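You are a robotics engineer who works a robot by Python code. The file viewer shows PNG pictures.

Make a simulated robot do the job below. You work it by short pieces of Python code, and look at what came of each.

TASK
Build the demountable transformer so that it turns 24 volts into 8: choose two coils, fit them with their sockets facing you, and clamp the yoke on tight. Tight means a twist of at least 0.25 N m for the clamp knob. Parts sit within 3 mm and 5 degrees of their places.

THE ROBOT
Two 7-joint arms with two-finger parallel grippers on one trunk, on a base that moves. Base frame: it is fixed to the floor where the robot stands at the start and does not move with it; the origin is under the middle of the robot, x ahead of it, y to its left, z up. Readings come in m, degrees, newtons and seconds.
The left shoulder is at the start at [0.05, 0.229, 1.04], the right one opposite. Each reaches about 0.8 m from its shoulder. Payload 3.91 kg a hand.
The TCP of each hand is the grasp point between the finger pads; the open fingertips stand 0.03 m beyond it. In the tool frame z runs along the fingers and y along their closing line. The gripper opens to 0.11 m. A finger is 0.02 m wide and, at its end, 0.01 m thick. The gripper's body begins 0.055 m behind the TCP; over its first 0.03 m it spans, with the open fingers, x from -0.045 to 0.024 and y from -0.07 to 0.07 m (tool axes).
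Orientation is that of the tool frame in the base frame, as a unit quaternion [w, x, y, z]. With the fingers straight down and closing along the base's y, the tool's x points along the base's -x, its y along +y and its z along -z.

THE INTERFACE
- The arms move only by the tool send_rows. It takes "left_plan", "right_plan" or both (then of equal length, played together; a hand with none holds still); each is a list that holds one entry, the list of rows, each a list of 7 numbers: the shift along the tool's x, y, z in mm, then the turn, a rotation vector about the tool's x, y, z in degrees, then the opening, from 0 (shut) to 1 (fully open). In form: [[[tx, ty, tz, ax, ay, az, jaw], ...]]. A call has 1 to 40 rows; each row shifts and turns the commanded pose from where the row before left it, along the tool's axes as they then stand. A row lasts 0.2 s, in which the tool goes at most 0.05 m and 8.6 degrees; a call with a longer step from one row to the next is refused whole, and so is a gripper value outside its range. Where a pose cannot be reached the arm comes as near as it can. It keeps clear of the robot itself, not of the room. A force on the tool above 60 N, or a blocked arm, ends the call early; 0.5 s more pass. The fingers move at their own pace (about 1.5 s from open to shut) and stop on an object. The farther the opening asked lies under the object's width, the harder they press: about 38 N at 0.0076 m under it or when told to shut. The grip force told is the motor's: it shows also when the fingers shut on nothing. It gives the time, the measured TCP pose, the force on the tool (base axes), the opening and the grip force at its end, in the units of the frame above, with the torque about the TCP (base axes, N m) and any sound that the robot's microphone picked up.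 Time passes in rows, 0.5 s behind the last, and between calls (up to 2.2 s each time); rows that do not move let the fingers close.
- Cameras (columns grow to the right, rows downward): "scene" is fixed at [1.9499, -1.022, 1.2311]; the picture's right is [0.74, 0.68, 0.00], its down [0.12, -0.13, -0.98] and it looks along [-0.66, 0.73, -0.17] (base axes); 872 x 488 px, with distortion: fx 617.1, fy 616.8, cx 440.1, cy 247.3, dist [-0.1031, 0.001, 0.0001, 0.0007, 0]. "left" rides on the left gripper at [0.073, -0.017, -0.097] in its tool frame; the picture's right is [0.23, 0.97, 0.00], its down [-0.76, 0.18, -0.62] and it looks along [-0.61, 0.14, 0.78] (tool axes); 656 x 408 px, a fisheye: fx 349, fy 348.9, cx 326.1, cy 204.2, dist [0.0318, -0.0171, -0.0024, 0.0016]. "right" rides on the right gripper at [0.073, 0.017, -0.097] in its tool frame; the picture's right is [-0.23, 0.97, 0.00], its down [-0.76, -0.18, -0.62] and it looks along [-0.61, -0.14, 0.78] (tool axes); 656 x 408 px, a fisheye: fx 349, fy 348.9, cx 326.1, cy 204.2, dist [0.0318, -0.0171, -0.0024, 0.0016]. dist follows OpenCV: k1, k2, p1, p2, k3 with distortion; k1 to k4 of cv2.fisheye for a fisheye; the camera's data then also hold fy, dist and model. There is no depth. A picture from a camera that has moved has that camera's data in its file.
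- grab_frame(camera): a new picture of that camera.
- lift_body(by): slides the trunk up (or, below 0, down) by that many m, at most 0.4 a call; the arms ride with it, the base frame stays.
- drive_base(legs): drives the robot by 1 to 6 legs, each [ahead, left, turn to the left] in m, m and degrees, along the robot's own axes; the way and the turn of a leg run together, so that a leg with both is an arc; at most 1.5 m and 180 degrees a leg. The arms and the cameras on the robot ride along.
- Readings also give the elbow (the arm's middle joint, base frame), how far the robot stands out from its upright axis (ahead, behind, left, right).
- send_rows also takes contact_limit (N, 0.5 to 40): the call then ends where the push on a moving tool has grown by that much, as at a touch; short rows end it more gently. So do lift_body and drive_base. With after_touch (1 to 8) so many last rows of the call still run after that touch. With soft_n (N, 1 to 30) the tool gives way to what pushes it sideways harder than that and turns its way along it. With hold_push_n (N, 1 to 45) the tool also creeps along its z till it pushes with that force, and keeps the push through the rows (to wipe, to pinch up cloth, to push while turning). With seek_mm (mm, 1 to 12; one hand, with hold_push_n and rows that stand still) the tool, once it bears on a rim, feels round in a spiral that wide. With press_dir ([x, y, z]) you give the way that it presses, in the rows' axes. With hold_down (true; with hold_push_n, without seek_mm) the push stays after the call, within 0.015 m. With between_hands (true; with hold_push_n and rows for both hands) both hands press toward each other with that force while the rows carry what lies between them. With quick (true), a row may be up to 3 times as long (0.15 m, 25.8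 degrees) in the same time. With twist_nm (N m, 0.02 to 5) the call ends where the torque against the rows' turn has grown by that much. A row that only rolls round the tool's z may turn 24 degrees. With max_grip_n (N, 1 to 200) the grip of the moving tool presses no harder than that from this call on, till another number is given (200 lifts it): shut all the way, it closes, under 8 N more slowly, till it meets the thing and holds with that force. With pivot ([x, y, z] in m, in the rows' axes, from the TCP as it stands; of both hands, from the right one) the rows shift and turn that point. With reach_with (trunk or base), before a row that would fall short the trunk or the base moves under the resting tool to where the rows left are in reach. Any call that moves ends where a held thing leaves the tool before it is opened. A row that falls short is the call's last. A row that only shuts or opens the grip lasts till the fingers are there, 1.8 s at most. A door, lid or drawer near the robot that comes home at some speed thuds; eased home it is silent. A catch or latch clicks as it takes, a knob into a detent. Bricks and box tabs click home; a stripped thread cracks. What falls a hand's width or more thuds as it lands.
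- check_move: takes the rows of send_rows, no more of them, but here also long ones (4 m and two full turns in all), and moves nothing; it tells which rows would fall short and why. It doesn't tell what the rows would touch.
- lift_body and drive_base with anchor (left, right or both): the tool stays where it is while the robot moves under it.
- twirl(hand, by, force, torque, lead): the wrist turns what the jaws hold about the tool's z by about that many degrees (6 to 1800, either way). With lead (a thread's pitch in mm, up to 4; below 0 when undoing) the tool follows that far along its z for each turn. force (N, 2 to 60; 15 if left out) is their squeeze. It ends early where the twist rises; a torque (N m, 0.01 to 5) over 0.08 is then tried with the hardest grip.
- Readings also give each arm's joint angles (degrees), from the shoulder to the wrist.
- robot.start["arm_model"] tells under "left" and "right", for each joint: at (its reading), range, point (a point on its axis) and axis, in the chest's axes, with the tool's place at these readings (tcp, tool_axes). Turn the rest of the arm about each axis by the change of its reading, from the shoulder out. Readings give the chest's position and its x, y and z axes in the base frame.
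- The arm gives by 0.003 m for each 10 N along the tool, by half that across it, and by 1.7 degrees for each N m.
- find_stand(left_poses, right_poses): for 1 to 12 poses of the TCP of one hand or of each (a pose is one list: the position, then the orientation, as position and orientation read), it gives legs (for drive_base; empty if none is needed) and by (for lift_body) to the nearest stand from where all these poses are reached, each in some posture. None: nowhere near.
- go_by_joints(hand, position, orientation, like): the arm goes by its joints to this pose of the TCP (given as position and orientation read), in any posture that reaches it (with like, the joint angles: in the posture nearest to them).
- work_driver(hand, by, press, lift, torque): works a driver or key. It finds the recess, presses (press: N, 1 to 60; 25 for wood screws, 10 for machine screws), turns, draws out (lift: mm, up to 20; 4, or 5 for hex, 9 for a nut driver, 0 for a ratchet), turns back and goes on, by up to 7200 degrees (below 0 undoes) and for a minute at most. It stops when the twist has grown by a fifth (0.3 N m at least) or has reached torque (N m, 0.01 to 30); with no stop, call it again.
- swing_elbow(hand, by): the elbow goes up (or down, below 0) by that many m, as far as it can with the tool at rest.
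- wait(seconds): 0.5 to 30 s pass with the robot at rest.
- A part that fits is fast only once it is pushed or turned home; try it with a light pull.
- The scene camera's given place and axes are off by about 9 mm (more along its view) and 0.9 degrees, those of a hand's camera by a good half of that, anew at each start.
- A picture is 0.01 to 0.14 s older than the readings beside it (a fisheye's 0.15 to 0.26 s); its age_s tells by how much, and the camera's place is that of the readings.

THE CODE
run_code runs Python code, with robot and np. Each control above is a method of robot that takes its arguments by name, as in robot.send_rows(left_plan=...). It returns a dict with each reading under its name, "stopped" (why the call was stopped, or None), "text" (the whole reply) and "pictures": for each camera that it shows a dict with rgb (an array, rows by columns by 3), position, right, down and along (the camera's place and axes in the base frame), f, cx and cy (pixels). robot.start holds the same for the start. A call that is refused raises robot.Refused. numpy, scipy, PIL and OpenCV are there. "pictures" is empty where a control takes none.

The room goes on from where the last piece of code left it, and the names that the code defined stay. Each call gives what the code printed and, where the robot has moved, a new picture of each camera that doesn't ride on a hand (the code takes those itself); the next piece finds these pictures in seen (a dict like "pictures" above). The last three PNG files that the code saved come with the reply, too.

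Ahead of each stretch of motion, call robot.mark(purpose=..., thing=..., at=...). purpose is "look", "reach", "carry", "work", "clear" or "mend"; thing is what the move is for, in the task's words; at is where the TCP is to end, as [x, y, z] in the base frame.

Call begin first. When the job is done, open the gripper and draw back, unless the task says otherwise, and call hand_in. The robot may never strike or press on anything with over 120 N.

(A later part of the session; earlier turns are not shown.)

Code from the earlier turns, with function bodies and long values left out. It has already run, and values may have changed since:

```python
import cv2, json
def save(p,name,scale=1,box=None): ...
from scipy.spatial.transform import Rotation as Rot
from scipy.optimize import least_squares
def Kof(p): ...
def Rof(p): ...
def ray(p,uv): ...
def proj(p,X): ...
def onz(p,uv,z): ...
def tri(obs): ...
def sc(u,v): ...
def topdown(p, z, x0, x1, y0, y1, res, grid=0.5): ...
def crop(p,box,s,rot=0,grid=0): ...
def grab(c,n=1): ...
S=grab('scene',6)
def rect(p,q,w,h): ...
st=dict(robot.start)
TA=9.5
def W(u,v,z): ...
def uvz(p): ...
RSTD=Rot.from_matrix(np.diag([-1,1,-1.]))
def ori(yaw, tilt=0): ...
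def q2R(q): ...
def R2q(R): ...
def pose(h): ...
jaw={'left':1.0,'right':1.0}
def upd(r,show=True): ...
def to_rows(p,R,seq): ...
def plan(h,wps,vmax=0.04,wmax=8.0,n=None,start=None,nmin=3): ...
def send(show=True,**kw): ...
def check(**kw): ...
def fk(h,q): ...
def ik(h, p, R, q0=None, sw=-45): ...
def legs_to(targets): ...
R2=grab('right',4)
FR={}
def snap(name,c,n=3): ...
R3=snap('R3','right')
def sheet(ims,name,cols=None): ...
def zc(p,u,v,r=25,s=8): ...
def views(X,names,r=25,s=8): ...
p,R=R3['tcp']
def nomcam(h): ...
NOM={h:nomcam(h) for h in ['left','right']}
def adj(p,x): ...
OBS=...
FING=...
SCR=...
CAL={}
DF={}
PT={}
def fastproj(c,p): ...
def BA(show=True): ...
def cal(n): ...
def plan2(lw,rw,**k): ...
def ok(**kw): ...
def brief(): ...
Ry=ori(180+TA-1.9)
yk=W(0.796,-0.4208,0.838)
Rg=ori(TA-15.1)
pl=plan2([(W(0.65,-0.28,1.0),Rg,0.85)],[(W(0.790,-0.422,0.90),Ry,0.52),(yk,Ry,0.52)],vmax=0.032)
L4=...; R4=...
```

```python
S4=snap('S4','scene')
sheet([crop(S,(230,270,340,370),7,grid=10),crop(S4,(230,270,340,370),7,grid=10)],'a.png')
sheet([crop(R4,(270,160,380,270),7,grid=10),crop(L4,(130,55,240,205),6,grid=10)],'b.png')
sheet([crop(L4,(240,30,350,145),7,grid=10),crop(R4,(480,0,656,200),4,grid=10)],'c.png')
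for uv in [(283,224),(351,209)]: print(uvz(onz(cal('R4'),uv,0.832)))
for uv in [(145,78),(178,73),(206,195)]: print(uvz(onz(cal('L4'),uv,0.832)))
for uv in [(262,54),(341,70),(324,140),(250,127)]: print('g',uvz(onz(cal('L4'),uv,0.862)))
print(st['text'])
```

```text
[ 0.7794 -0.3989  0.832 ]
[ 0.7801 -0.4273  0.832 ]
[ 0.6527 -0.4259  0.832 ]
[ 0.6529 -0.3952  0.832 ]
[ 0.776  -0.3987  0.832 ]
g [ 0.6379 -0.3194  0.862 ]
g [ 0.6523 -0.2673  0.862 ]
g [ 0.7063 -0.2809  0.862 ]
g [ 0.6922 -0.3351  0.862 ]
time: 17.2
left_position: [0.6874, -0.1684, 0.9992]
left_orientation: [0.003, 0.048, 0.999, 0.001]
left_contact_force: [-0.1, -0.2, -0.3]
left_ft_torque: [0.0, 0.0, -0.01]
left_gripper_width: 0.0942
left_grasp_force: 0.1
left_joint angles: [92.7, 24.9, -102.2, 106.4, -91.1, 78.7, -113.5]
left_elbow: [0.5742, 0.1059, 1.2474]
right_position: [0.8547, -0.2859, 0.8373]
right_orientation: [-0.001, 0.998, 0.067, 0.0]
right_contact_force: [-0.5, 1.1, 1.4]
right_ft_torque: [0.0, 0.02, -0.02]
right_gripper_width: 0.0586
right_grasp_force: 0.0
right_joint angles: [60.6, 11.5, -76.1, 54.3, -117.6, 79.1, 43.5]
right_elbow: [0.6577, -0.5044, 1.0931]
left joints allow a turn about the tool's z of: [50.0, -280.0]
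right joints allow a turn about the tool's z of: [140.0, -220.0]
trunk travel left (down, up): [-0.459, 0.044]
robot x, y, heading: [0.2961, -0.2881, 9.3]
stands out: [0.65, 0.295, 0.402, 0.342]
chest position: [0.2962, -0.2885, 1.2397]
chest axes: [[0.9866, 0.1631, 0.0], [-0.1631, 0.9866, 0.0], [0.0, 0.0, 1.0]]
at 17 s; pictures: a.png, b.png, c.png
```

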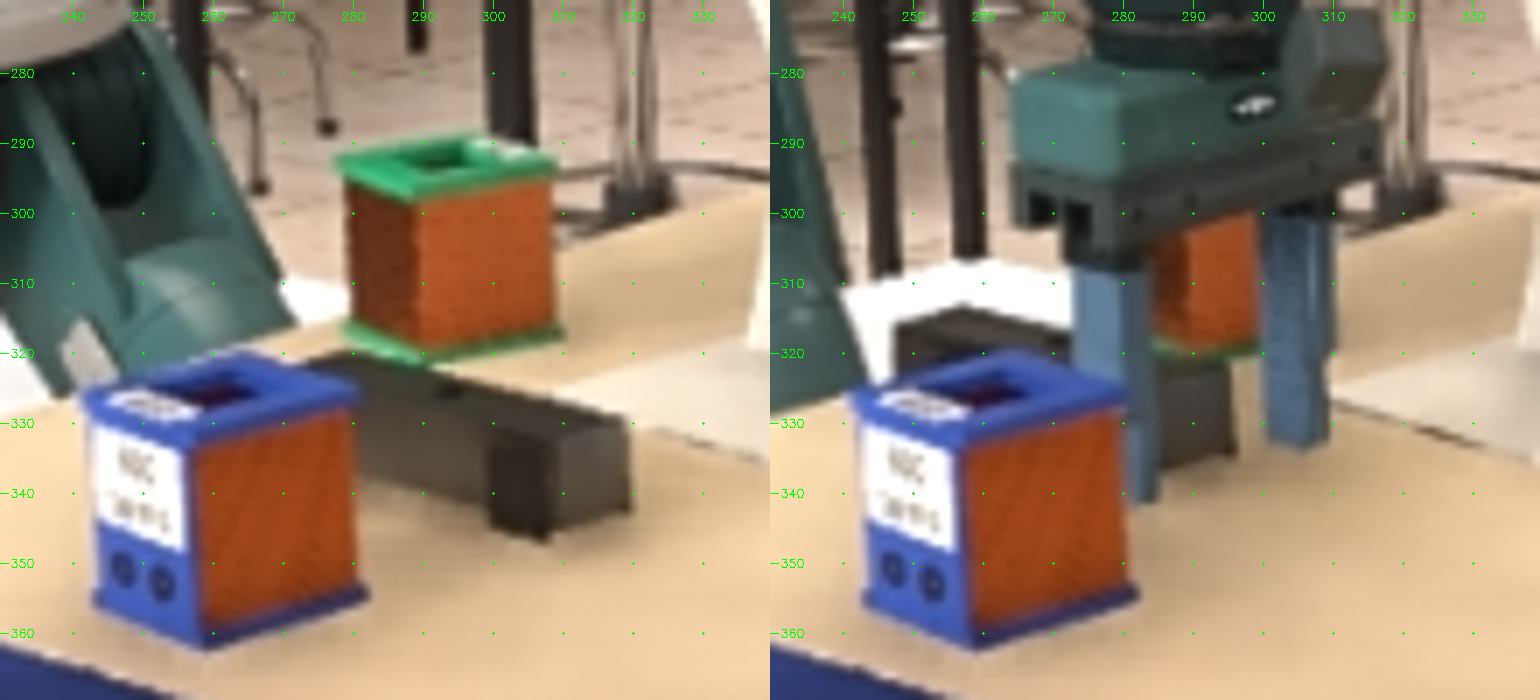

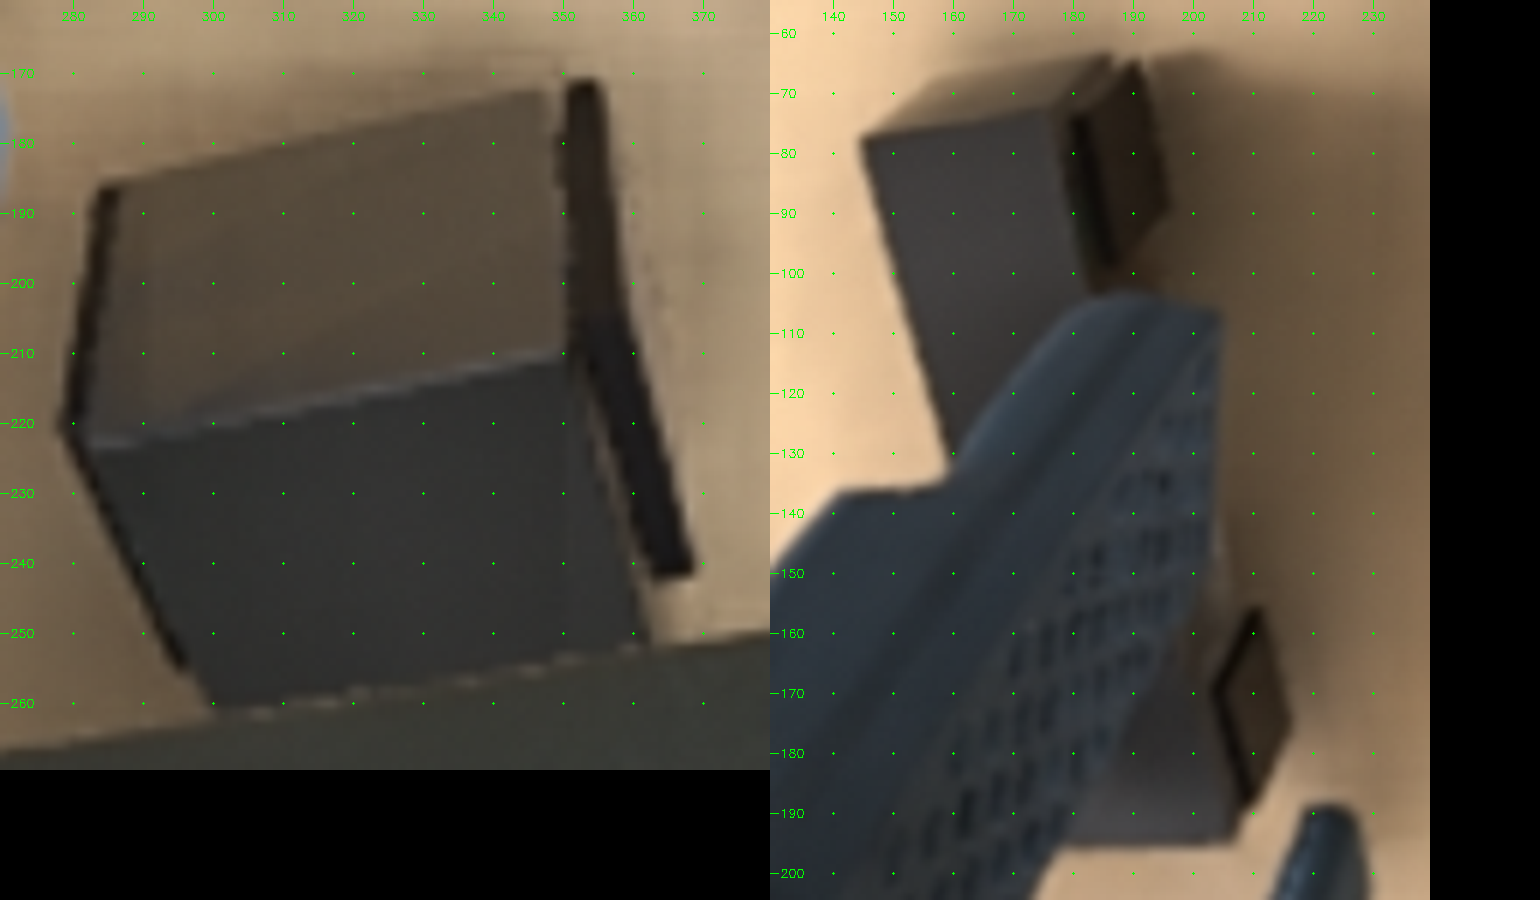

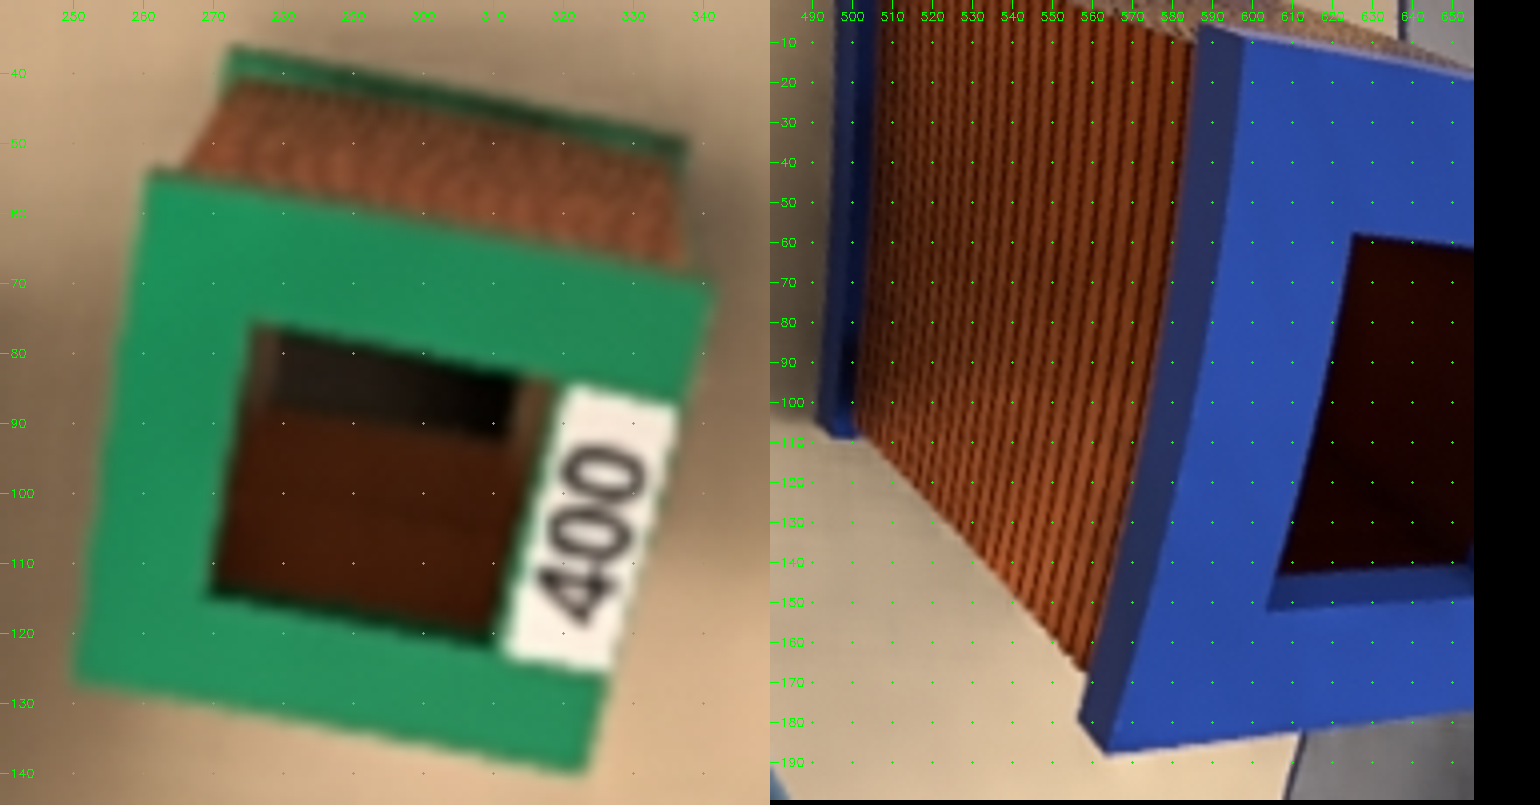

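```python
OBS['gBR']['L4']=(260.3,53.6);OBS['gBL']['L4']=(342.2,70.2);OBS['gFL']['L4']=(323.3,140.4);OBS['gFR']['L4']=(249.7,126.8)
OBS['bBL']['R4']=(563.5,188.2);OBS['bFL']['R4']=(597.8,8.5);OBS['bbot']['R4']=(490.8,105.5)
OBS['y2FL']={'R4':(281.6,223),'L4':(205.8,195.3)}
OBS['y2BR']={'L4':(144.3,77.5),'S4':(247,316)}
BA()
a=[uvz(onz(cal(f),uv,0.832)) for f,uv in [('R4',(281.6,223)),('R4',(350.5,209.8)),('L4',(144.3,77.5)),('L4',(176,72)),('L4',(205.8,195.3))]];print(np.array(a))
print([uvz(onz(cal('L4'),uv,0.862)) for uv in [(275.3,75),(319.3,84),(310,122.8),(268.6,115.2)]])
```

```text
left [ 1.72  1.65  7.15 -0.17  0.26  0.45] [0.2  0.64 0.94 0.1  0.07 0.06]
right [-1.62  3.91 -1.39 -0.18 -0.06 -0.01] [0.22 0.65 0.97 0.11 0.08 0.06]
scene [-2.21  3.59 26.74  0.07  0.17 -0.58] [4.06 4.59 5.32 0.21 0.17 0.26]
g [  9.5   0.5  30.2  22.8  25.1  45.8 -63.3 -63.3] cost 40.0521989385854
tBL [0.6153 0.1683 0.7985] [0.8 0.9 1.7]
tBR [ 0.6193 -0.5881  0.7978] [0.8 1.  1.9]
tFL [1.2208 0.1719 0.8017] [2.4 2.6 3.2]
plL [0.7864 0.0812 0.801 ] [1.  0.9 1.7]
plR [ 0.7506 -0.3369  0.8022] [0.6 0.7 1.8]
gBR [ 0.6383 -0.32    0.861 ] [0.7 0.6 1.4]
gBL [ 0.6527 -0.2657  0.8615] [0.6 0.5 1.2]
gFR [ 0.6918 -0.3341  0.8626] [0.8 0.6 1.4]
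gFL [ 0.7067 -0.2807  0.8616] [0.6 0.5 1.2]
bBR [ 0.7886 -0.5538  0.8629] [0.7 0.7 1.4]
bBL [ 0.795  -0.4983  0.8623] [0.6 0.6 1.2]
bFL [ 0.8494 -0.5045  0.8624] [0.6 0.9 1.3]
bbot [ 0.7951 -0.4981  0.8   ] [0.6 0.6 1.4]
yh [ 0.7963 -0.4204  0.8319] [0.6 0.5 1.5]
yBR [ 0.7335 -0.4329  0.8299] [0.6 0.5 1.7]
yBL [ 0.7349 -0.4033  0.83  ] [0.6 0.6 1.6]
yFL [ 0.8594 -0.4077  0.8311] [0.8 0.7 1.5]
yFR [ 0.8584 -0.4367  0.8319] [0.8 0.7 1.5]
rod [ 1.0922 -0.2067  0.9571] [1.9 1.1 2. ]
knob [1.0348 0.0801 0.8194] [1.8 1.9 2.7]
signR [ 0.7912 -0.3395  1.0647] [0.9 0.8 1.6]
y2FL [ 0.7778 -0.3986  0.83  ] [0.7 0.6 1.2]
y2BR [ 0.6533 -0.427   0.829 ] [1.6 2.2 4.1]
L1 {'gFL': [0.5, 1.4], 'bFL': [0.9, 0.5]}
S {'signR': [-1.3, 0.0]}
left 0.4
right 0.6
[[ 0.7794 -0.3994  0.832 ]
 [ 0.7791 -0.4279  0.832 ]
 [ 0.6525 -0.4253  0.832 ]
 [ 0.6521 -0.3957  0.832 ]
 [ 0.7763 -0.3978  0.832 ]]
[array([ 0.6538, -0.3112,  0.862 ]), array([ 0.662 , -0.2816,  0.862 ]), array([ 0.6916, -0.2897,  0.862 ]), array([ 0.6838, -0.3192,  0.862 ])]
at 17 s; pictures: none, as the robot has not moved
```

```python
Ry=ori(180+TA-1.0);yk=W(0.7155,-0.412,0.837)
pl=plan2([(W(0.645,-0.235,1.0),Rg,0.85)],[(W(0.780,-0.413,0.838),Ry,0.52),(yk,Ry,0.52)],vmax=0.02)
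if ok(**pl):
    robot.mark(purpose='mend',thing='yoke',at=yk.tolist())
    send(False,**pl);brief()
    R5=snap('R5','right');L5=snap('L5','left');save(R5,'r.png',2);save(L5,'l.png',2)
```

```text
every row is in reach [7, 7]
left [ 0.6444 -0.2351  1.0002] yaw/p/r [-15.     0.34  -0.02] F [ 0.1 -1.2 -0.7] T [-0.01  0.    0.  ] w 0.0942 g 0.0 [93.2, 33.2, -102.7, 111.5, -91.2, 79.1, -116.8]
right [ 0.7167 -0.4109  0.8385] yaw/p/r [-181.35    0.      0.  ] F [-0.7 -0.1 -0.4] T [ 0.02 -0.    0.02] w 0.0586 g 0.1 [55.9, 20.4, -78.5, 79.4, -121.0, 82.8, 58.9]
stopped None t 19.1
  > left joints allow a turn about the tool's z of: [50.0, -290.0]
  > right joints allow a turn about the tool's z of: [140.0, -230.0]
at 19 s; pictures: scene, r.png, l.png
```

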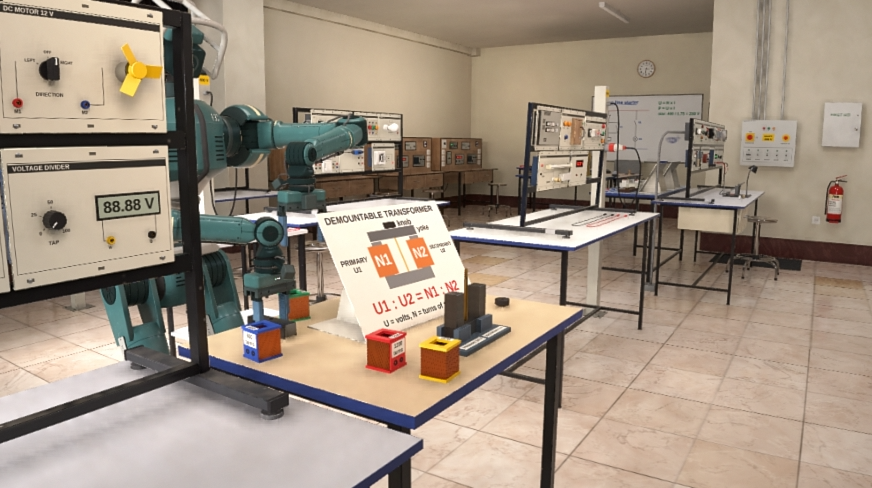

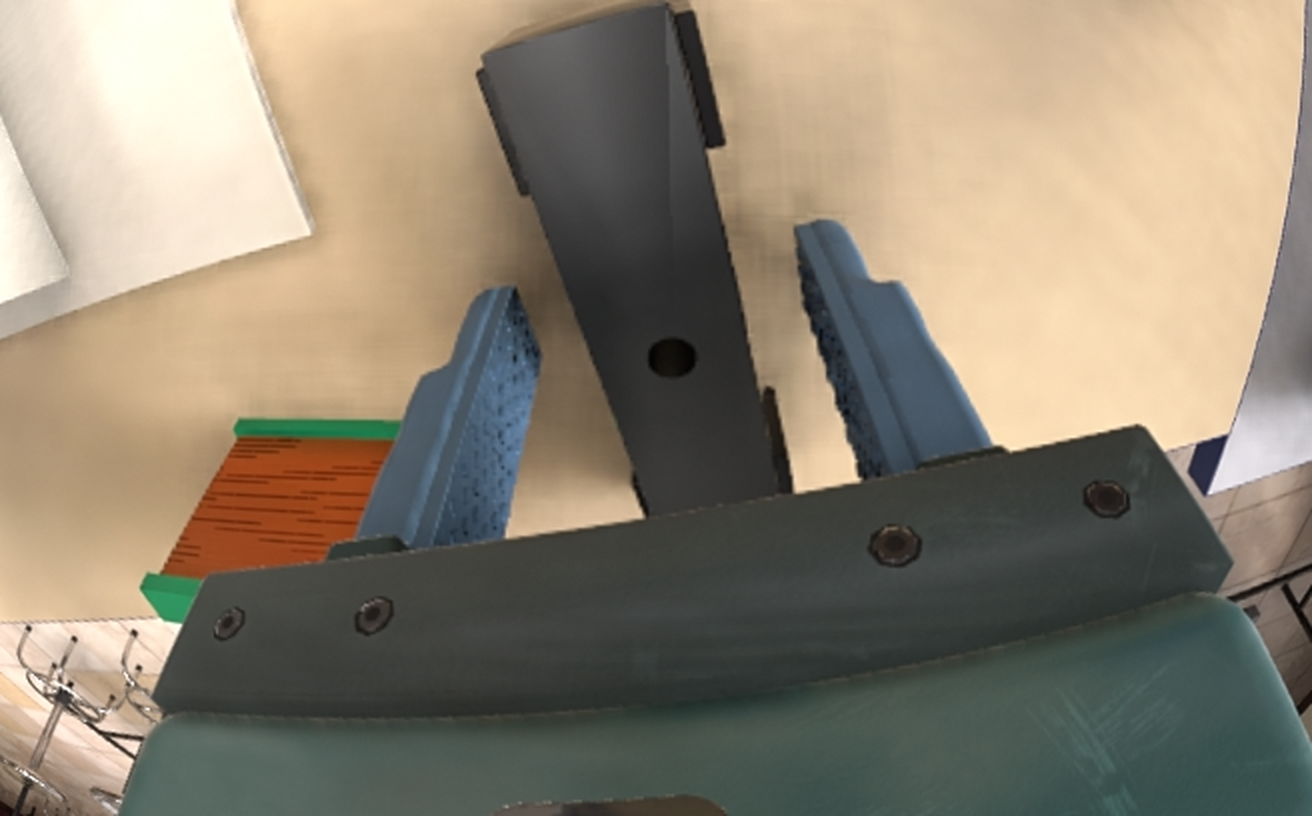

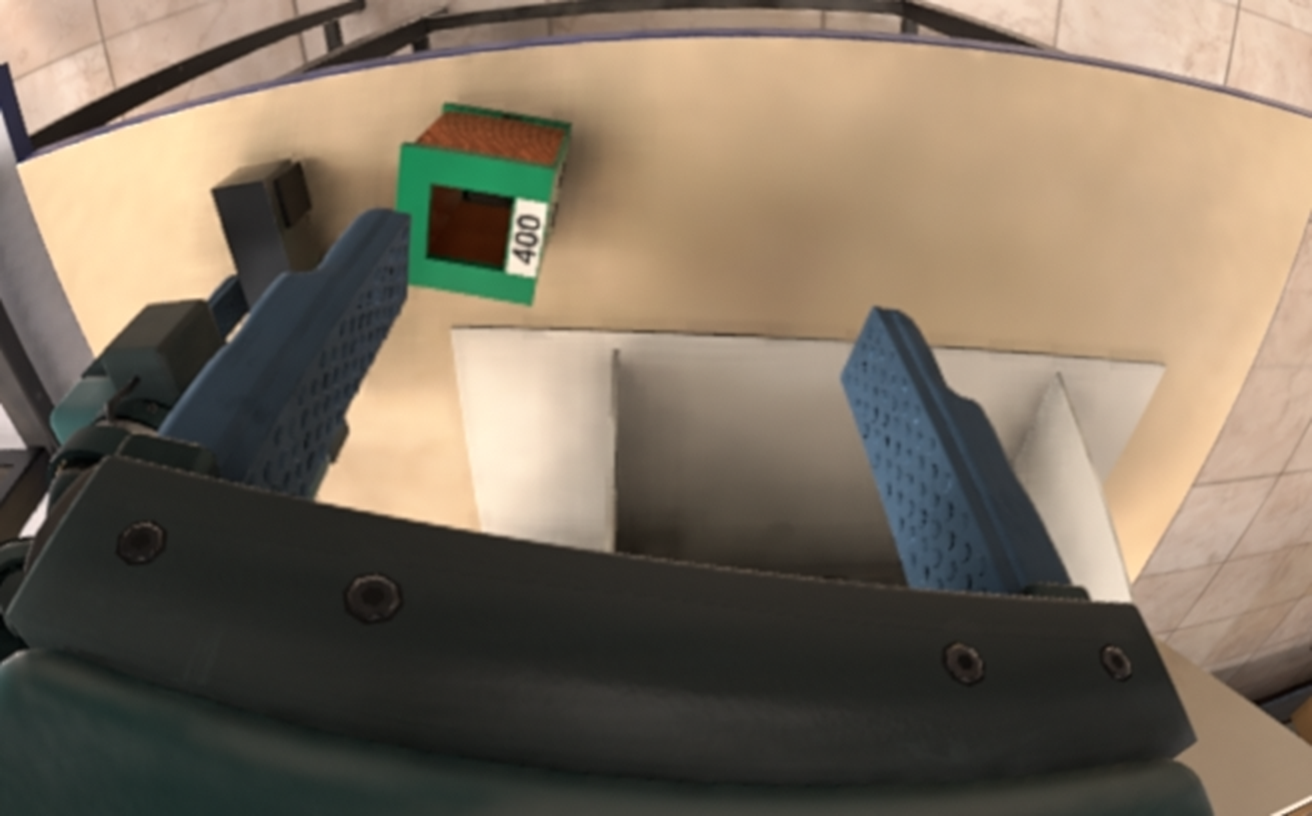

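```python
print('hole',uvz(onz(cal('R5'),(335.8,178.7),0.830)))
robot.mark(purpose='reach',thing='yoke',at=yk.tolist())
send(False,right=[[0,0,0,0,0,0,0.0]]);brief()
R6=snap('R6','right')
def T(*o):
    X,e=tri([(cal(f),uv) for f,uv in o]);return uvz(X),np.abs(e).max()
print('leg1 F-',T(('L2',(233.5,223)),('S',(456.3,295))))
print('leg1 B-',T(('L2',(235,212.3)),('S',(444.3,293))))
print('leg2 F+',T(('L2',(299,233.5)),('S',(485.3,284.3))))
print('seat F+',uvz(onz(cal('S'),(491.5,314.3),0.838)),'seat F-',uvz(onz(cal('S'),(458.3,329.5),0.838)),'seat B-',T(('L2',(235.5,183.5)),('S',(436.3,327))))
print('base',T(('L2',(314.2,220)),('S',(510.3,326.8))),T(('L2',(225,205.3)),('S',(465.7,351.5))))
print('red',[uvz(onz(cal('S'),uv,0.862)) for uv in [(364.7,335.3),(381.7,327.5),(406,332),(389.3,340)]])
print('yellow',[uvz(onz(cal('S'),uv,0.862)) for uv in [(418.3,343.8),(434,335.3),(460.7,339.7),(446,348.7)]])
save(R6,'r.png',2)
```

```text
hole [ 0.7147 -0.4151  0.83  ]
left [ 0.6447 -0.2326  1.0022] yaw/p/r [-15.     0.34  -0.02] F [ 0.4 -0.9 -0.6] T [-0.01 -0.01  0.02] w 0.0942 g 0.1 [93.2, 33.2, -102.7, 111.4, -91.1, 79.1, -116.9]
right [ 0.7164 -0.4112  0.8384] yaw/p/r [-180.78    0.22    0.13] F [-0.7 -0.5  0.3] T [0.06 0.08 0.1 ] w 0.0301 g 38.1 [56.0, 20.4, -78.8, 79.6, -121.3, 82.9, 58.7]
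stopped None t 19.8
  > right joints allow a turn about the tool's z of: [140.0, -230.0]
leg1 F- (array([ 1.1082, -0.2684,  0.9128]), np.float64(0.3))
leg1 B- (array([ 1.0798, -0.2674,  0.9132]), np.float64(0.3))
leg2 F+ (array([ 1.1079, -0.1448,  0.9114]), np.float64(0.0))
seat F+ [ 1.1123 -0.1201  0.838 ] seat F- [ 1.1095 -0.2595  0.838 ] seat B- (array([ 1.0698, -0.2811,  0.842 ]), np.float64(0.2))
base (array([ 1.1542, -0.108 ,  0.8129]), np.float64(0.0)) (array([ 1.155 , -0.3048,  0.8128]), np.float64(0.2))
red [array([ 1.024 , -0.4567,  0.862 ]), array([ 1.0197, -0.3998,  0.862 ]), array([ 1.0752, -0.3957,  0.862 ]), array([ 1.0783, -0.452 ,  0.862 ])]
yellow [array([ 1.1339, -0.4391,  0.862 ]), array([ 1.13  , -0.3819,  0.862 ]), array([ 1.1846, -0.3756,  0.862 ]), array([ 1.189 , -0.4331,  0.862 ])]
at 20 s; pictures: scene, r.png
```

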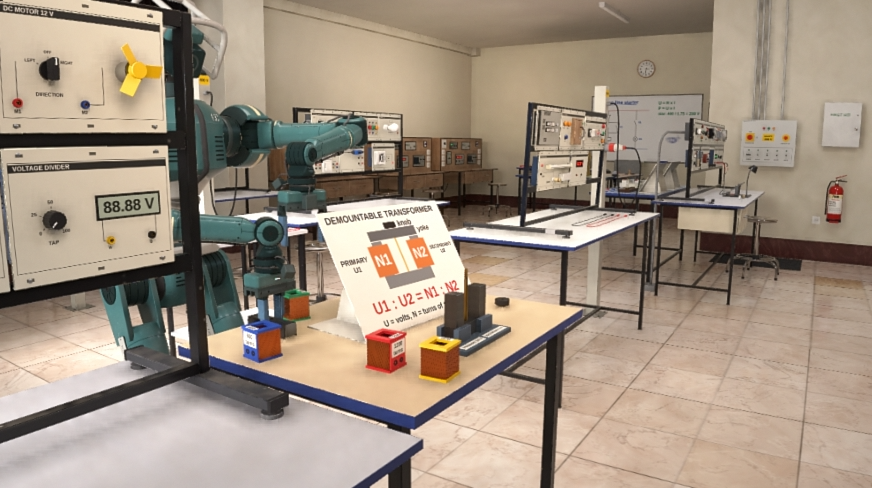

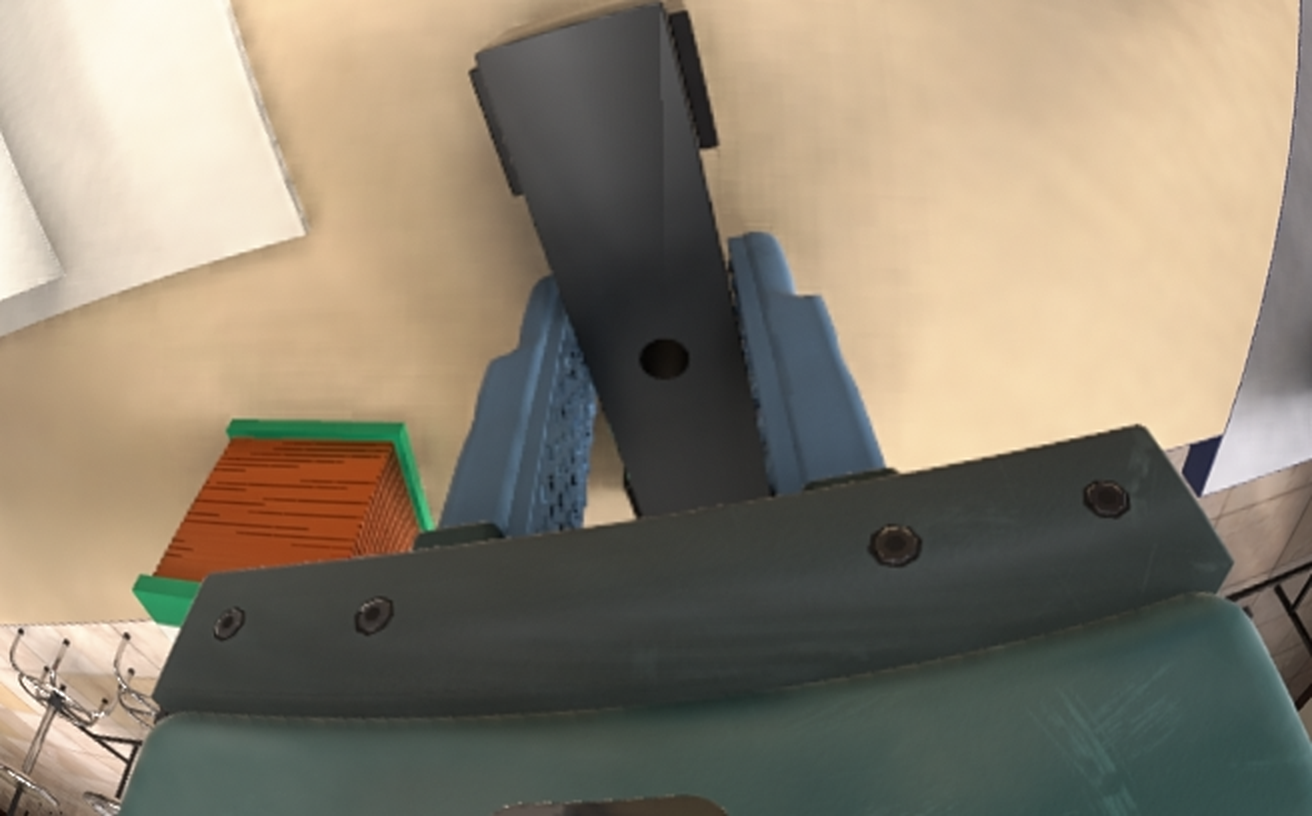

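```python
def pad(rows,h,before,n):
    return [[0,0,0,0,0,0,jaw[h]]]*before+rows+[[0,0,0,0,0,0,rows[-1][6]]]*(n-before-len(rows))
r=plan('right',[(W(0.712,-0.42,0.88),Ry),(W(0.68,-0.51,0.96),Ry),(W(0.655,-0.55,1.03),ori(180+TA))],vmax=0.035)
gp=W(0.6724,-0.3002,0.866)
l=plan('left',[(gp+[0,0,0.06],Rg,0.85),(gp,Rg,0.85)],vmax=0.028)
n=max(len(r),len(l)+4);pl=dict(left=pad(l,'left',4,n),right=pad(r,'right',0,n))
if ok(**pl):
    robot.mark(purpose='reach',thing='400-turn coil',at=gp.tolist())
    send(False,**pl);brief()
    R7=snap('R7','right');L7=snap('L7','left');save(R7,'r.png',2);save(L7,'l.png',2)
```

```text
every row is in reach [13, 13]
left [ 0.6711 -0.3031  0.867 ] yaw/p/r [-15.23   0.22  -0.24] F [ 1.4 -0.3 -0.8] T [-0.01  0.    0.01] w 0.0942 g 0.0 [78.9, 16.1, -109.4, 89.3, -100.9, 67.6, -118.2]
right [ 0.6547 -0.5494  1.0287] yaw/p/r [-180.44    0.01   -0.11] F [-0.4  0.5 -8. ] T [-0.01 -0.01 -0.01] w 0.0301 g 38.0 [65.9, 51.3, -64.6, 115.3, -100.9, 101.6, 59.8]
stopped None t 23.4
  > left joints allow a turn about the tool's z of: [50.0, -320.0]
  > right joints allow a turn about the tool's z of: [110.0, -230.0]
at 23 s; pictures: scene, r.png, l.png
```

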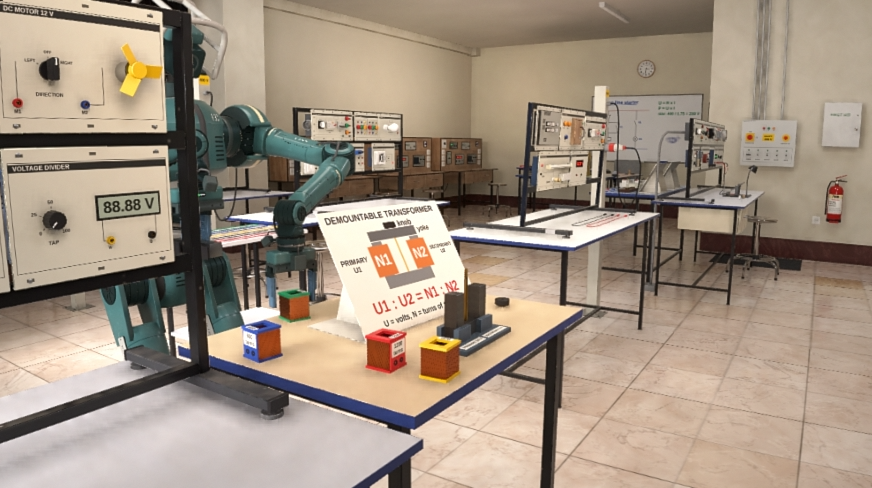

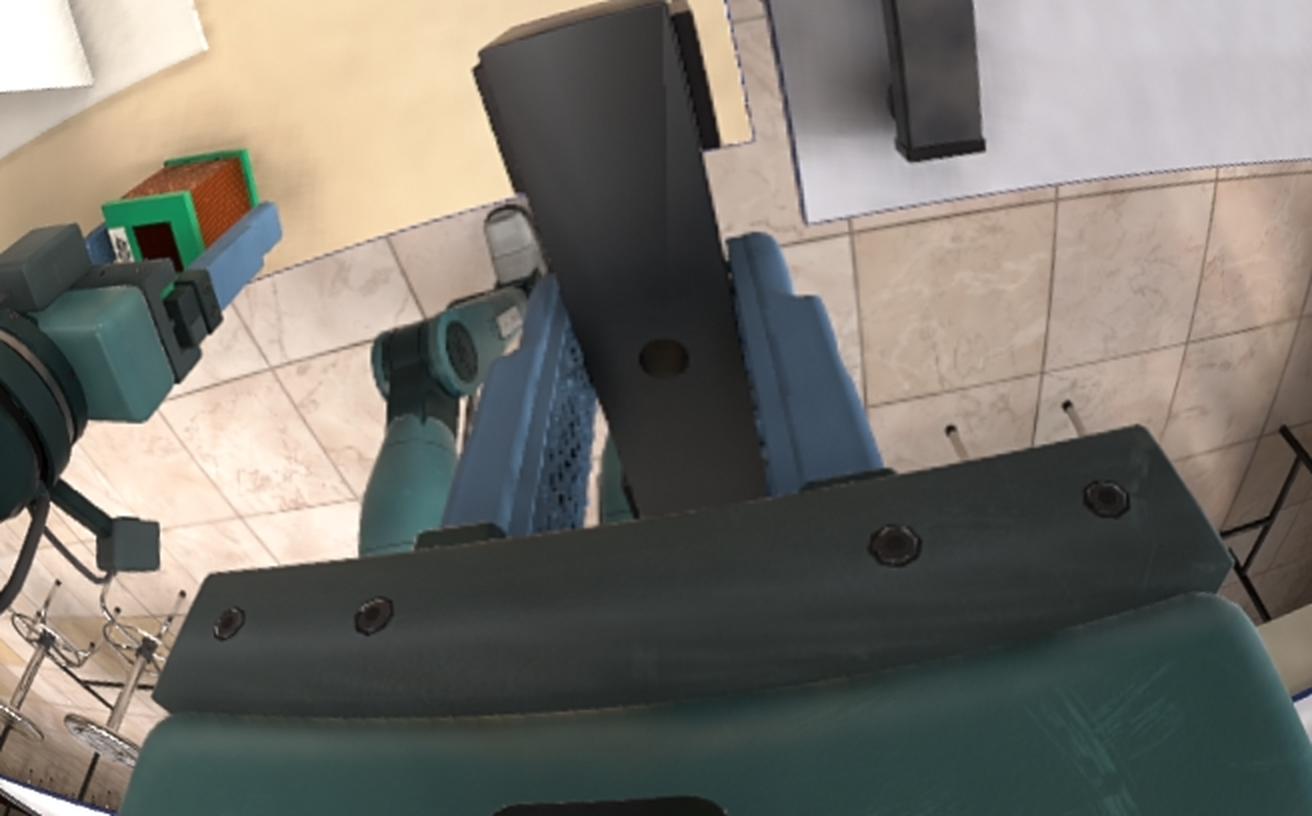

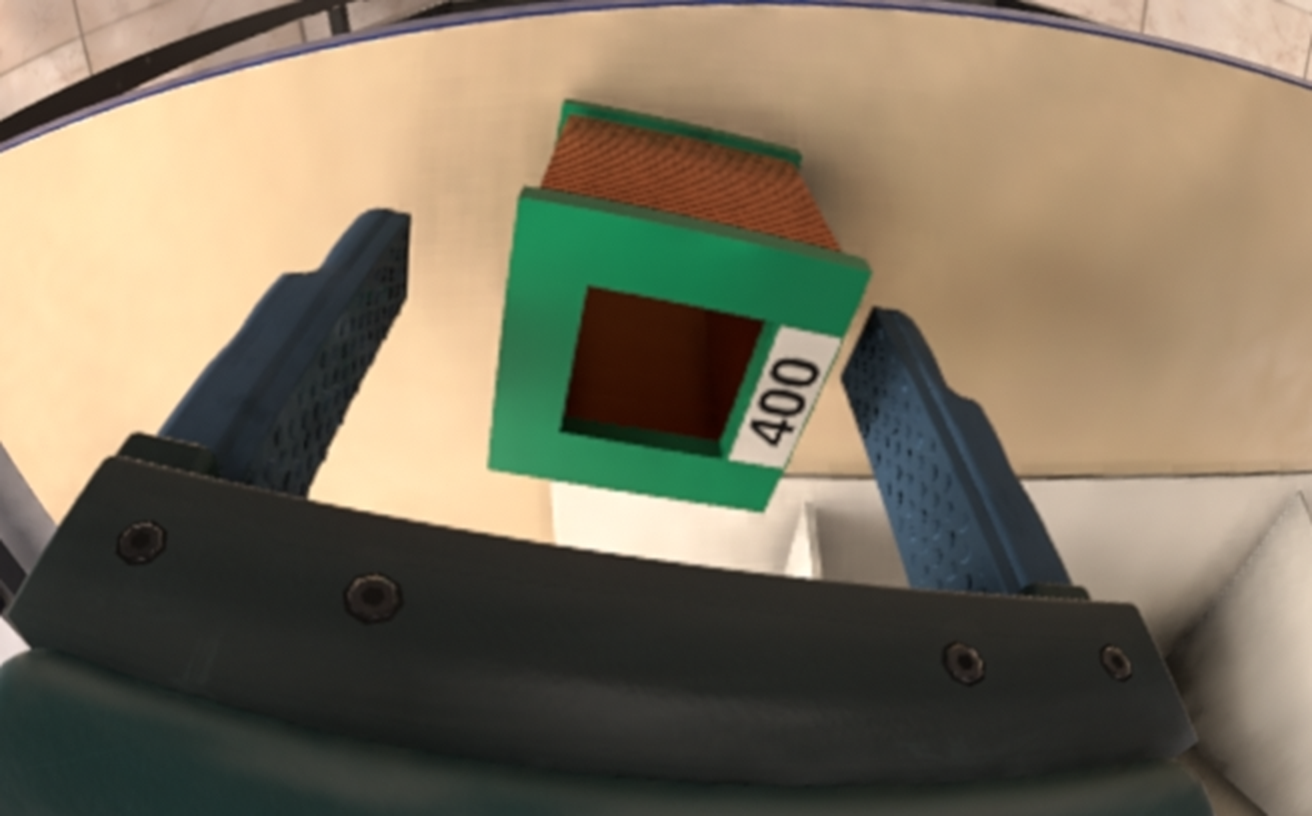

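```python
def tcam(h): return adj(NOM[h],CAL[h])
from scipy.ndimage import map_coordinates, gaussian_filter
def edge_pts(img,uv,nrm,w=4):
    # strongest colour edge along each normal
    t=np.arange(-w,w+.01,0.25);P_=uv[:,None,:]+t[None,:,None]*nrm[:,None,:]
    v=np.stack([map_coordinates(img[...,c],[P_[...,1],P_[...,0]],order=1,mode='nearest') for c in range(3)],-1)
    g=np.linalg.norm(v[:,4:]-v[:,:-4],axis=2);tt=t[2:-2];out=[];s=[]
    for gi in g:
        k=gi.argmax();m=(np.abs(tt-tt[k])<=1.25);ww=np.maximum(gi[m]-0.4*gi[k],0);out.append((tt[m]*ww).sum()/max(ww.sum(),1e-9));s.append(gi[k])
    return uv+np.array(out)[:,None]*nrm,np.array(s)
def fit_edges(views_,x0,free,its=(6,3,2),prior=None,name=None,thr=6):
    # views_: list of (cam, rgb, edges(x)->list of (A,B) in m); x in mm/deg
    x=np.array(x0,float);free=list(free)
    ims=[gaussian_filter(v[1].astype(float),(0.6,0.6,0)) for v in views_]
    ts=np.linspace(0.12,0.88,12)[:,None]
    def samp(v,x,d=0): return proj(v[0],np.concatenate([np.array(A)+(np.array(B)-np.array(A))*(ts+d) for A,B in v[2](x)]))
    for w in its:
        ob=[]
        for v,im in zip(views_,ims):
            uv=samp(v,x);d=samp(v,x,0.01)-uv;d/=np.linalg.norm(d,axis=1)[:,None];nr=d[:,::-1]*[1,-1]
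            e,s=edge_pts(im,uv,nr,w);ob.append((e,nr,(s>thr)&(uv[:,0]>2)&(uv[:,1]>2)&(uv[:,0]<im.shape[1]-3)&(uv[:,1]<im.shape[0]-3)))
        def f(y):
            xx=x.copy();xx[free]=y
            r=[(((samp(v,xx)-e)*nr).sum(1))[m] for v,(e,nr,m) in zip(views_,ob)]
            if prior: r.append(prior(xx))
            return np.concatenate(r)
        s=least_squares(f,x[free],loss='cauchy',f_scale=0.5);x[free]=s.x
    print('fit',x.round(2),'med res',np.median(np.abs(s.fun)).round(2))
    if name:
        out=[]
        for v,(e,nr,m) in zip(views_,ob):
            uv=samp(v,x);b=np.r_[np.maximum(uv.min(0)-25,0),np.minimum(uv.max(0)+25,v[1].shape[1::-1])].astype(int);sc_=int(max(2,min(10,800//max(b[2]-b[0],b[3]-b[1]))))
            a=np.array(crop({'rgb':v[1]},tuple(b),sc_,grid=20 if sc_<5 else 10))
            for q in uv: cv2.circle(a,tuple(((q-b[:2]+.5)*sc_).astype(int).tolist()),1,(255,0,255),-1)
            out.append(a)
        sheet(out,name)
    return x
def xf(x,E):
    R=Rot.from_rotvec(x[3:6],degrees=True);return [((R.apply(A)+x[:3])*1e-3,(R.apply(B)+x[:3])*1e-3) for A,B in E]
def sq(a,z,b=None):
    b=b or a;c=[(a,b,z),(a,-b,z),(-a,-b,z),(-a,b,z)];return [(c[i],c[(i+1)%4]) for i in range(4)]
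def coilE(x):  # tool frame; origin at top middle, z down
    return xf(x,sq(x[6],0)[1:]+sq(x[7],0)+[((x[6],-x[6],x[8]),(x[6],x[6],x[8])),((x[6],-x[6],x[9]),(x[6],x[6],x[9]))])
xg=fit_edges([(tcam('left'),L7['rgb'],coilE)],[0,2,5,0,0,0,28,15.3,62,4],[0,1,2,5,7,8,9],name='a.png')
```

```text
fit [-2.73  3.31  5.99  0.    0.   -0.31 28.   15.11 70.08  9.42] med res 0.16
at 23 s; pictures: a.png
```

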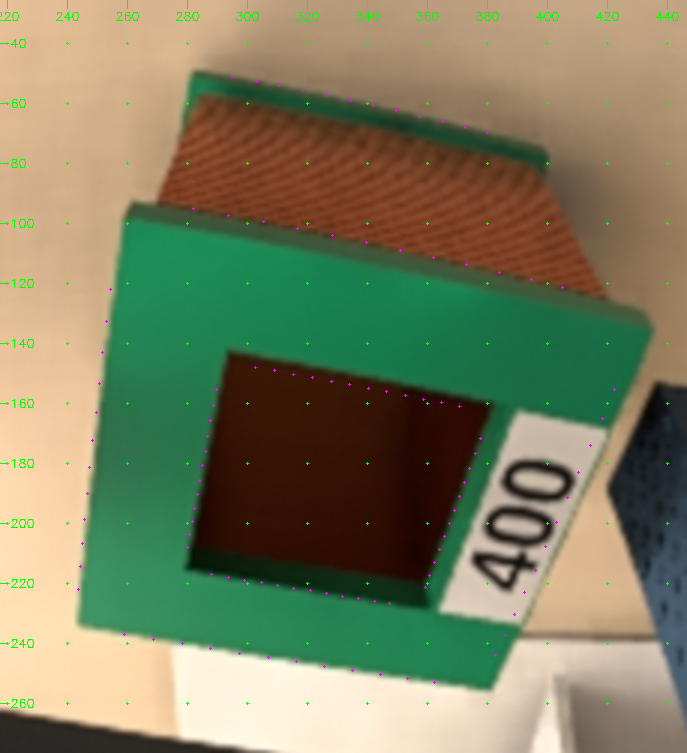

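```python
def pnp(cam,pts,uvs,x0,free):
    x=np.array(x0,float)
    def f(y):
        xx=x.copy();xx[free]=y;R=Rot.from_rotvec(xx[3:6],degrees=True)
        return (proj(cam,(R.apply(pts(xx))+xx[:3])*1e-3)-uvs).ravel()
    s=least_squares(f,x[free]);x[free]=s.x;print('pnp',x.round(2),np.abs(s.fun).max().round(2));return x
def coilP(x):
    a,b=x[6],x[7];return [(a,-a,0),(a,a,0),(-a,a,0),(-a,-a,0),(b,-b,0),(b,b,0),(-b,b,0),(-b,-b,0),(a,-a,x[8]),(a,a,x[8])]
x=pnp(tcam('left'),coilP,np.array([(259.5,98),(435,136.5),(381.5,255.5),(243.5,234),(293.3,142.3),(382,160),(360.5,228.5),(279.5,215.3),(282,49),(398,75)]),[0,2,5,0,0,0,28,15.3,62,4],[0,1,2,3,4,5,7,8])
xg=fit_edges([(tcam('left'),L7['rgb'],coilE)],x,[0,1,2,3,4,5,7,8,9],its=(3,2,2),name='a.png')
```

```text
pnp [-0.7   3.71  4.29 -0.51 -0.59 -0.42 28.   15.1  65.07  4.  ] 2.57
fit [-1.54  3.6   5.63 -0.81 -2.2  -0.5  28.   15.1  76.22  6.27] med res 0.2
at 23 s; pictures: a.png
```

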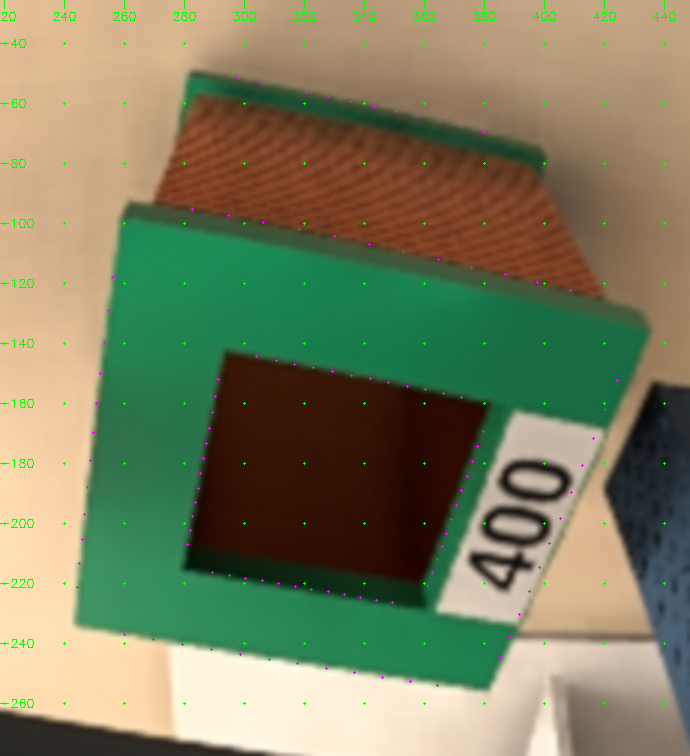

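```python
uvs=np.array([(259.5,98),(435,136.5),(381.5,255.5),(243.5,234),(293.3,142.3),(382,160),(360.5,228.5),(279.5,215.3),(282,49),(398,75)])
print(np.array([onz(tcam('left'),uv,0.005 if i<8 else 0.067)*1000 for i,uv in enumerate(uvs)]).round(1))
```

```text
[[ 27.1 -24.2   5. ]
 [ 27.   32.2   5. ]
 [-29.5  32.7   5. ]
 [-29.7 -24.    5. ]
 [ 14.2 -11.6   5. ]
 [ 14.2  18.    5. ]
 [-16.7  19.7   5. ]
 [-16.9 -11.4   5. ]
 [ 27.3 -23.9  67. ]
 [ 27.4  31.5  67. ]]
at 23 s; pictures: none, as the robot has not moved
```

```python
def coilE(x):
    a,b=x[6],x[7];s=sq(b,0)
    return xf(x,sq(a,0)+s[:3]+[((a,-a,x[8]),(a,a,x[8])),((a,-a,x[9]),(a,a,x[9]))])
xg=fit_edges([(tcam('left'),L7['rgb'],coilE)],[-.8,4,4.3,0,0,0,28,15.4,62,4],[0,1,2,3,4,5,7,8,9],its=(2.5,2,2))
# commanded-pose tracking, blended with the noisy readings
EST={}
def rpose(h): return np.array(st[h+'_position'],float),q2R(st[h+'_orientation'])
def reset_est():
    for h in ['left','right']: EST[h]=[*rpose(h),1]
reset_est()
def pose(h): return EST[h][0].copy(),EST[h][1]
def send(show=True,**kw):
    a={};rw={}
    for h in ['left','right']:
        if h in kw:
            rows=kw.pop(h);a[h+'_plan']=[rows];rw[h]=rows
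    r=upd(robot.send_rows(**a,**kw),show)
    for h in ['left','right']:
        p,R,n=EST[h]
        if h in rw:
            jaw[h]=rw[h][-1][6]
            for row in rw[h]:
                p=p+R.apply(np.array(row[:3])*1e-3);R=R*Rot.from_rotvec(row[3:6],degrees=True)
        pm,Rm=rpose(h)
        if (h in rw and (r['stopped'] or 'hold_push_n' in kw or 'soft_n' in kw)) or np.linalg.norm(pm-p)>0.005: EST[h]=[pm,Rm,1]
        else:
            n=min(n+1,3);EST[h]=[p+(pm-p)/n,R*Rot.from_rotvec((R.inv()*Rm).as_rotvec()/n),n]
    return r
robot.mark(purpose='reach',thing='400-turn coil',at=gp.tolist())
send(False,left=[[-0.4,2,0,0,0,0,0.8],[-0.4,1.9,0,0,0,0,0.7],[0,0,0,0,0,0,0.0]]);brief()
L8=snap('L8','left')
xg2=fit_edges([(tcam('left'),L8['rgb'],coilE)],np.r_[0,0,4.3,0,0,0,xg[6:]],[0,1,2,3,4,5],its=(4,2.5,2,2),name='a.png')
if 0.05<st['left_gripper_width']<0.06:
    tgt=W(0.67,-0.20,1.04)
    l=plan('left',[(gp+[0,0,0.045],Rg),(tgt,ori(TA+90))],vmax=0.03)
    if ok(left=l):
        robot.mark(purpose='carry',thing='400-turn coil',at=tgt.tolist())
        send(False,left=l);brief()
        L9=snap('L9','left');save(L9,'l.png',2)
        xg3=fit_edges([(tcam('left'),L9['rgb'],coilE)],xg2,[0,1,2,3,4,5],its=(4,2.5,2,2),name='a.png')
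```

```text
fit [-0.29  3.82  3.54 -0.36 -0.22 -0.31 28.   15.35 63.86  5.48] med res 0.14
left [ 0.6729 -0.3     0.8667] yaw/p/r [-15.29   0.11  -0.06] F [-0.1 -0.3  0.5] T [-0.04 -0.03  0.04] w 0.0556 g 37.9 [79.0, 16.4, -109.6, 89.2, -101.2, 67.6, -118.3]
right [ 0.6547 -0.5494  1.0287] yaw/p/r [-180.44    0.01   -0.11] F [ 0.3 -0.6 -7.7] T [ 0.01 -0.01 -0.01] w 0.0301 g 38.1 [65.9, 51.3, -64.6, 115.3, -100.9, 101.6, 59.8]
stopped None t 24.8
  > left joints allow a turn about the tool's z of: [50.0, -320.0]
fit [ 0.17  0.01  3.68  0.06  0.06 -0.17 28.   15.35 63.86  5.48] med res 0.18
every row is in reach [17]
left [ 0.6703 -0.1996  1.0399] yaw/p/r [89.97  0.05  0.  ] F [ 0.5  0.1 -3.8] T [-0.03  0.    0.03] w 0.0556 g 37.7 [96.9, 39.0, -99.2, 109.2, -86.5, 83.5, -20.4]
right [ 0.6548 -0.5495  1.0286] yaw/p/r [-180.44    0.01   -0.11] F [-0.7  0.2 -7.5] T [-0.03 -0.01  0.  ] w 0.0301 g 38.5 [66.4, 51.3, -64.3, 115.3, -100.4, 102.1, 59.8]
stopped None t 28.6
  > left joints allow a turn about the tool's z of: [150.0, -190.0]
fit [-0.2  -0.08  4.34 -0.85 -0.77 -0.46 28.   15.35 63.86  5.48] med res 0.23
at 29 s; pictures: scene, l.png, a.png
```

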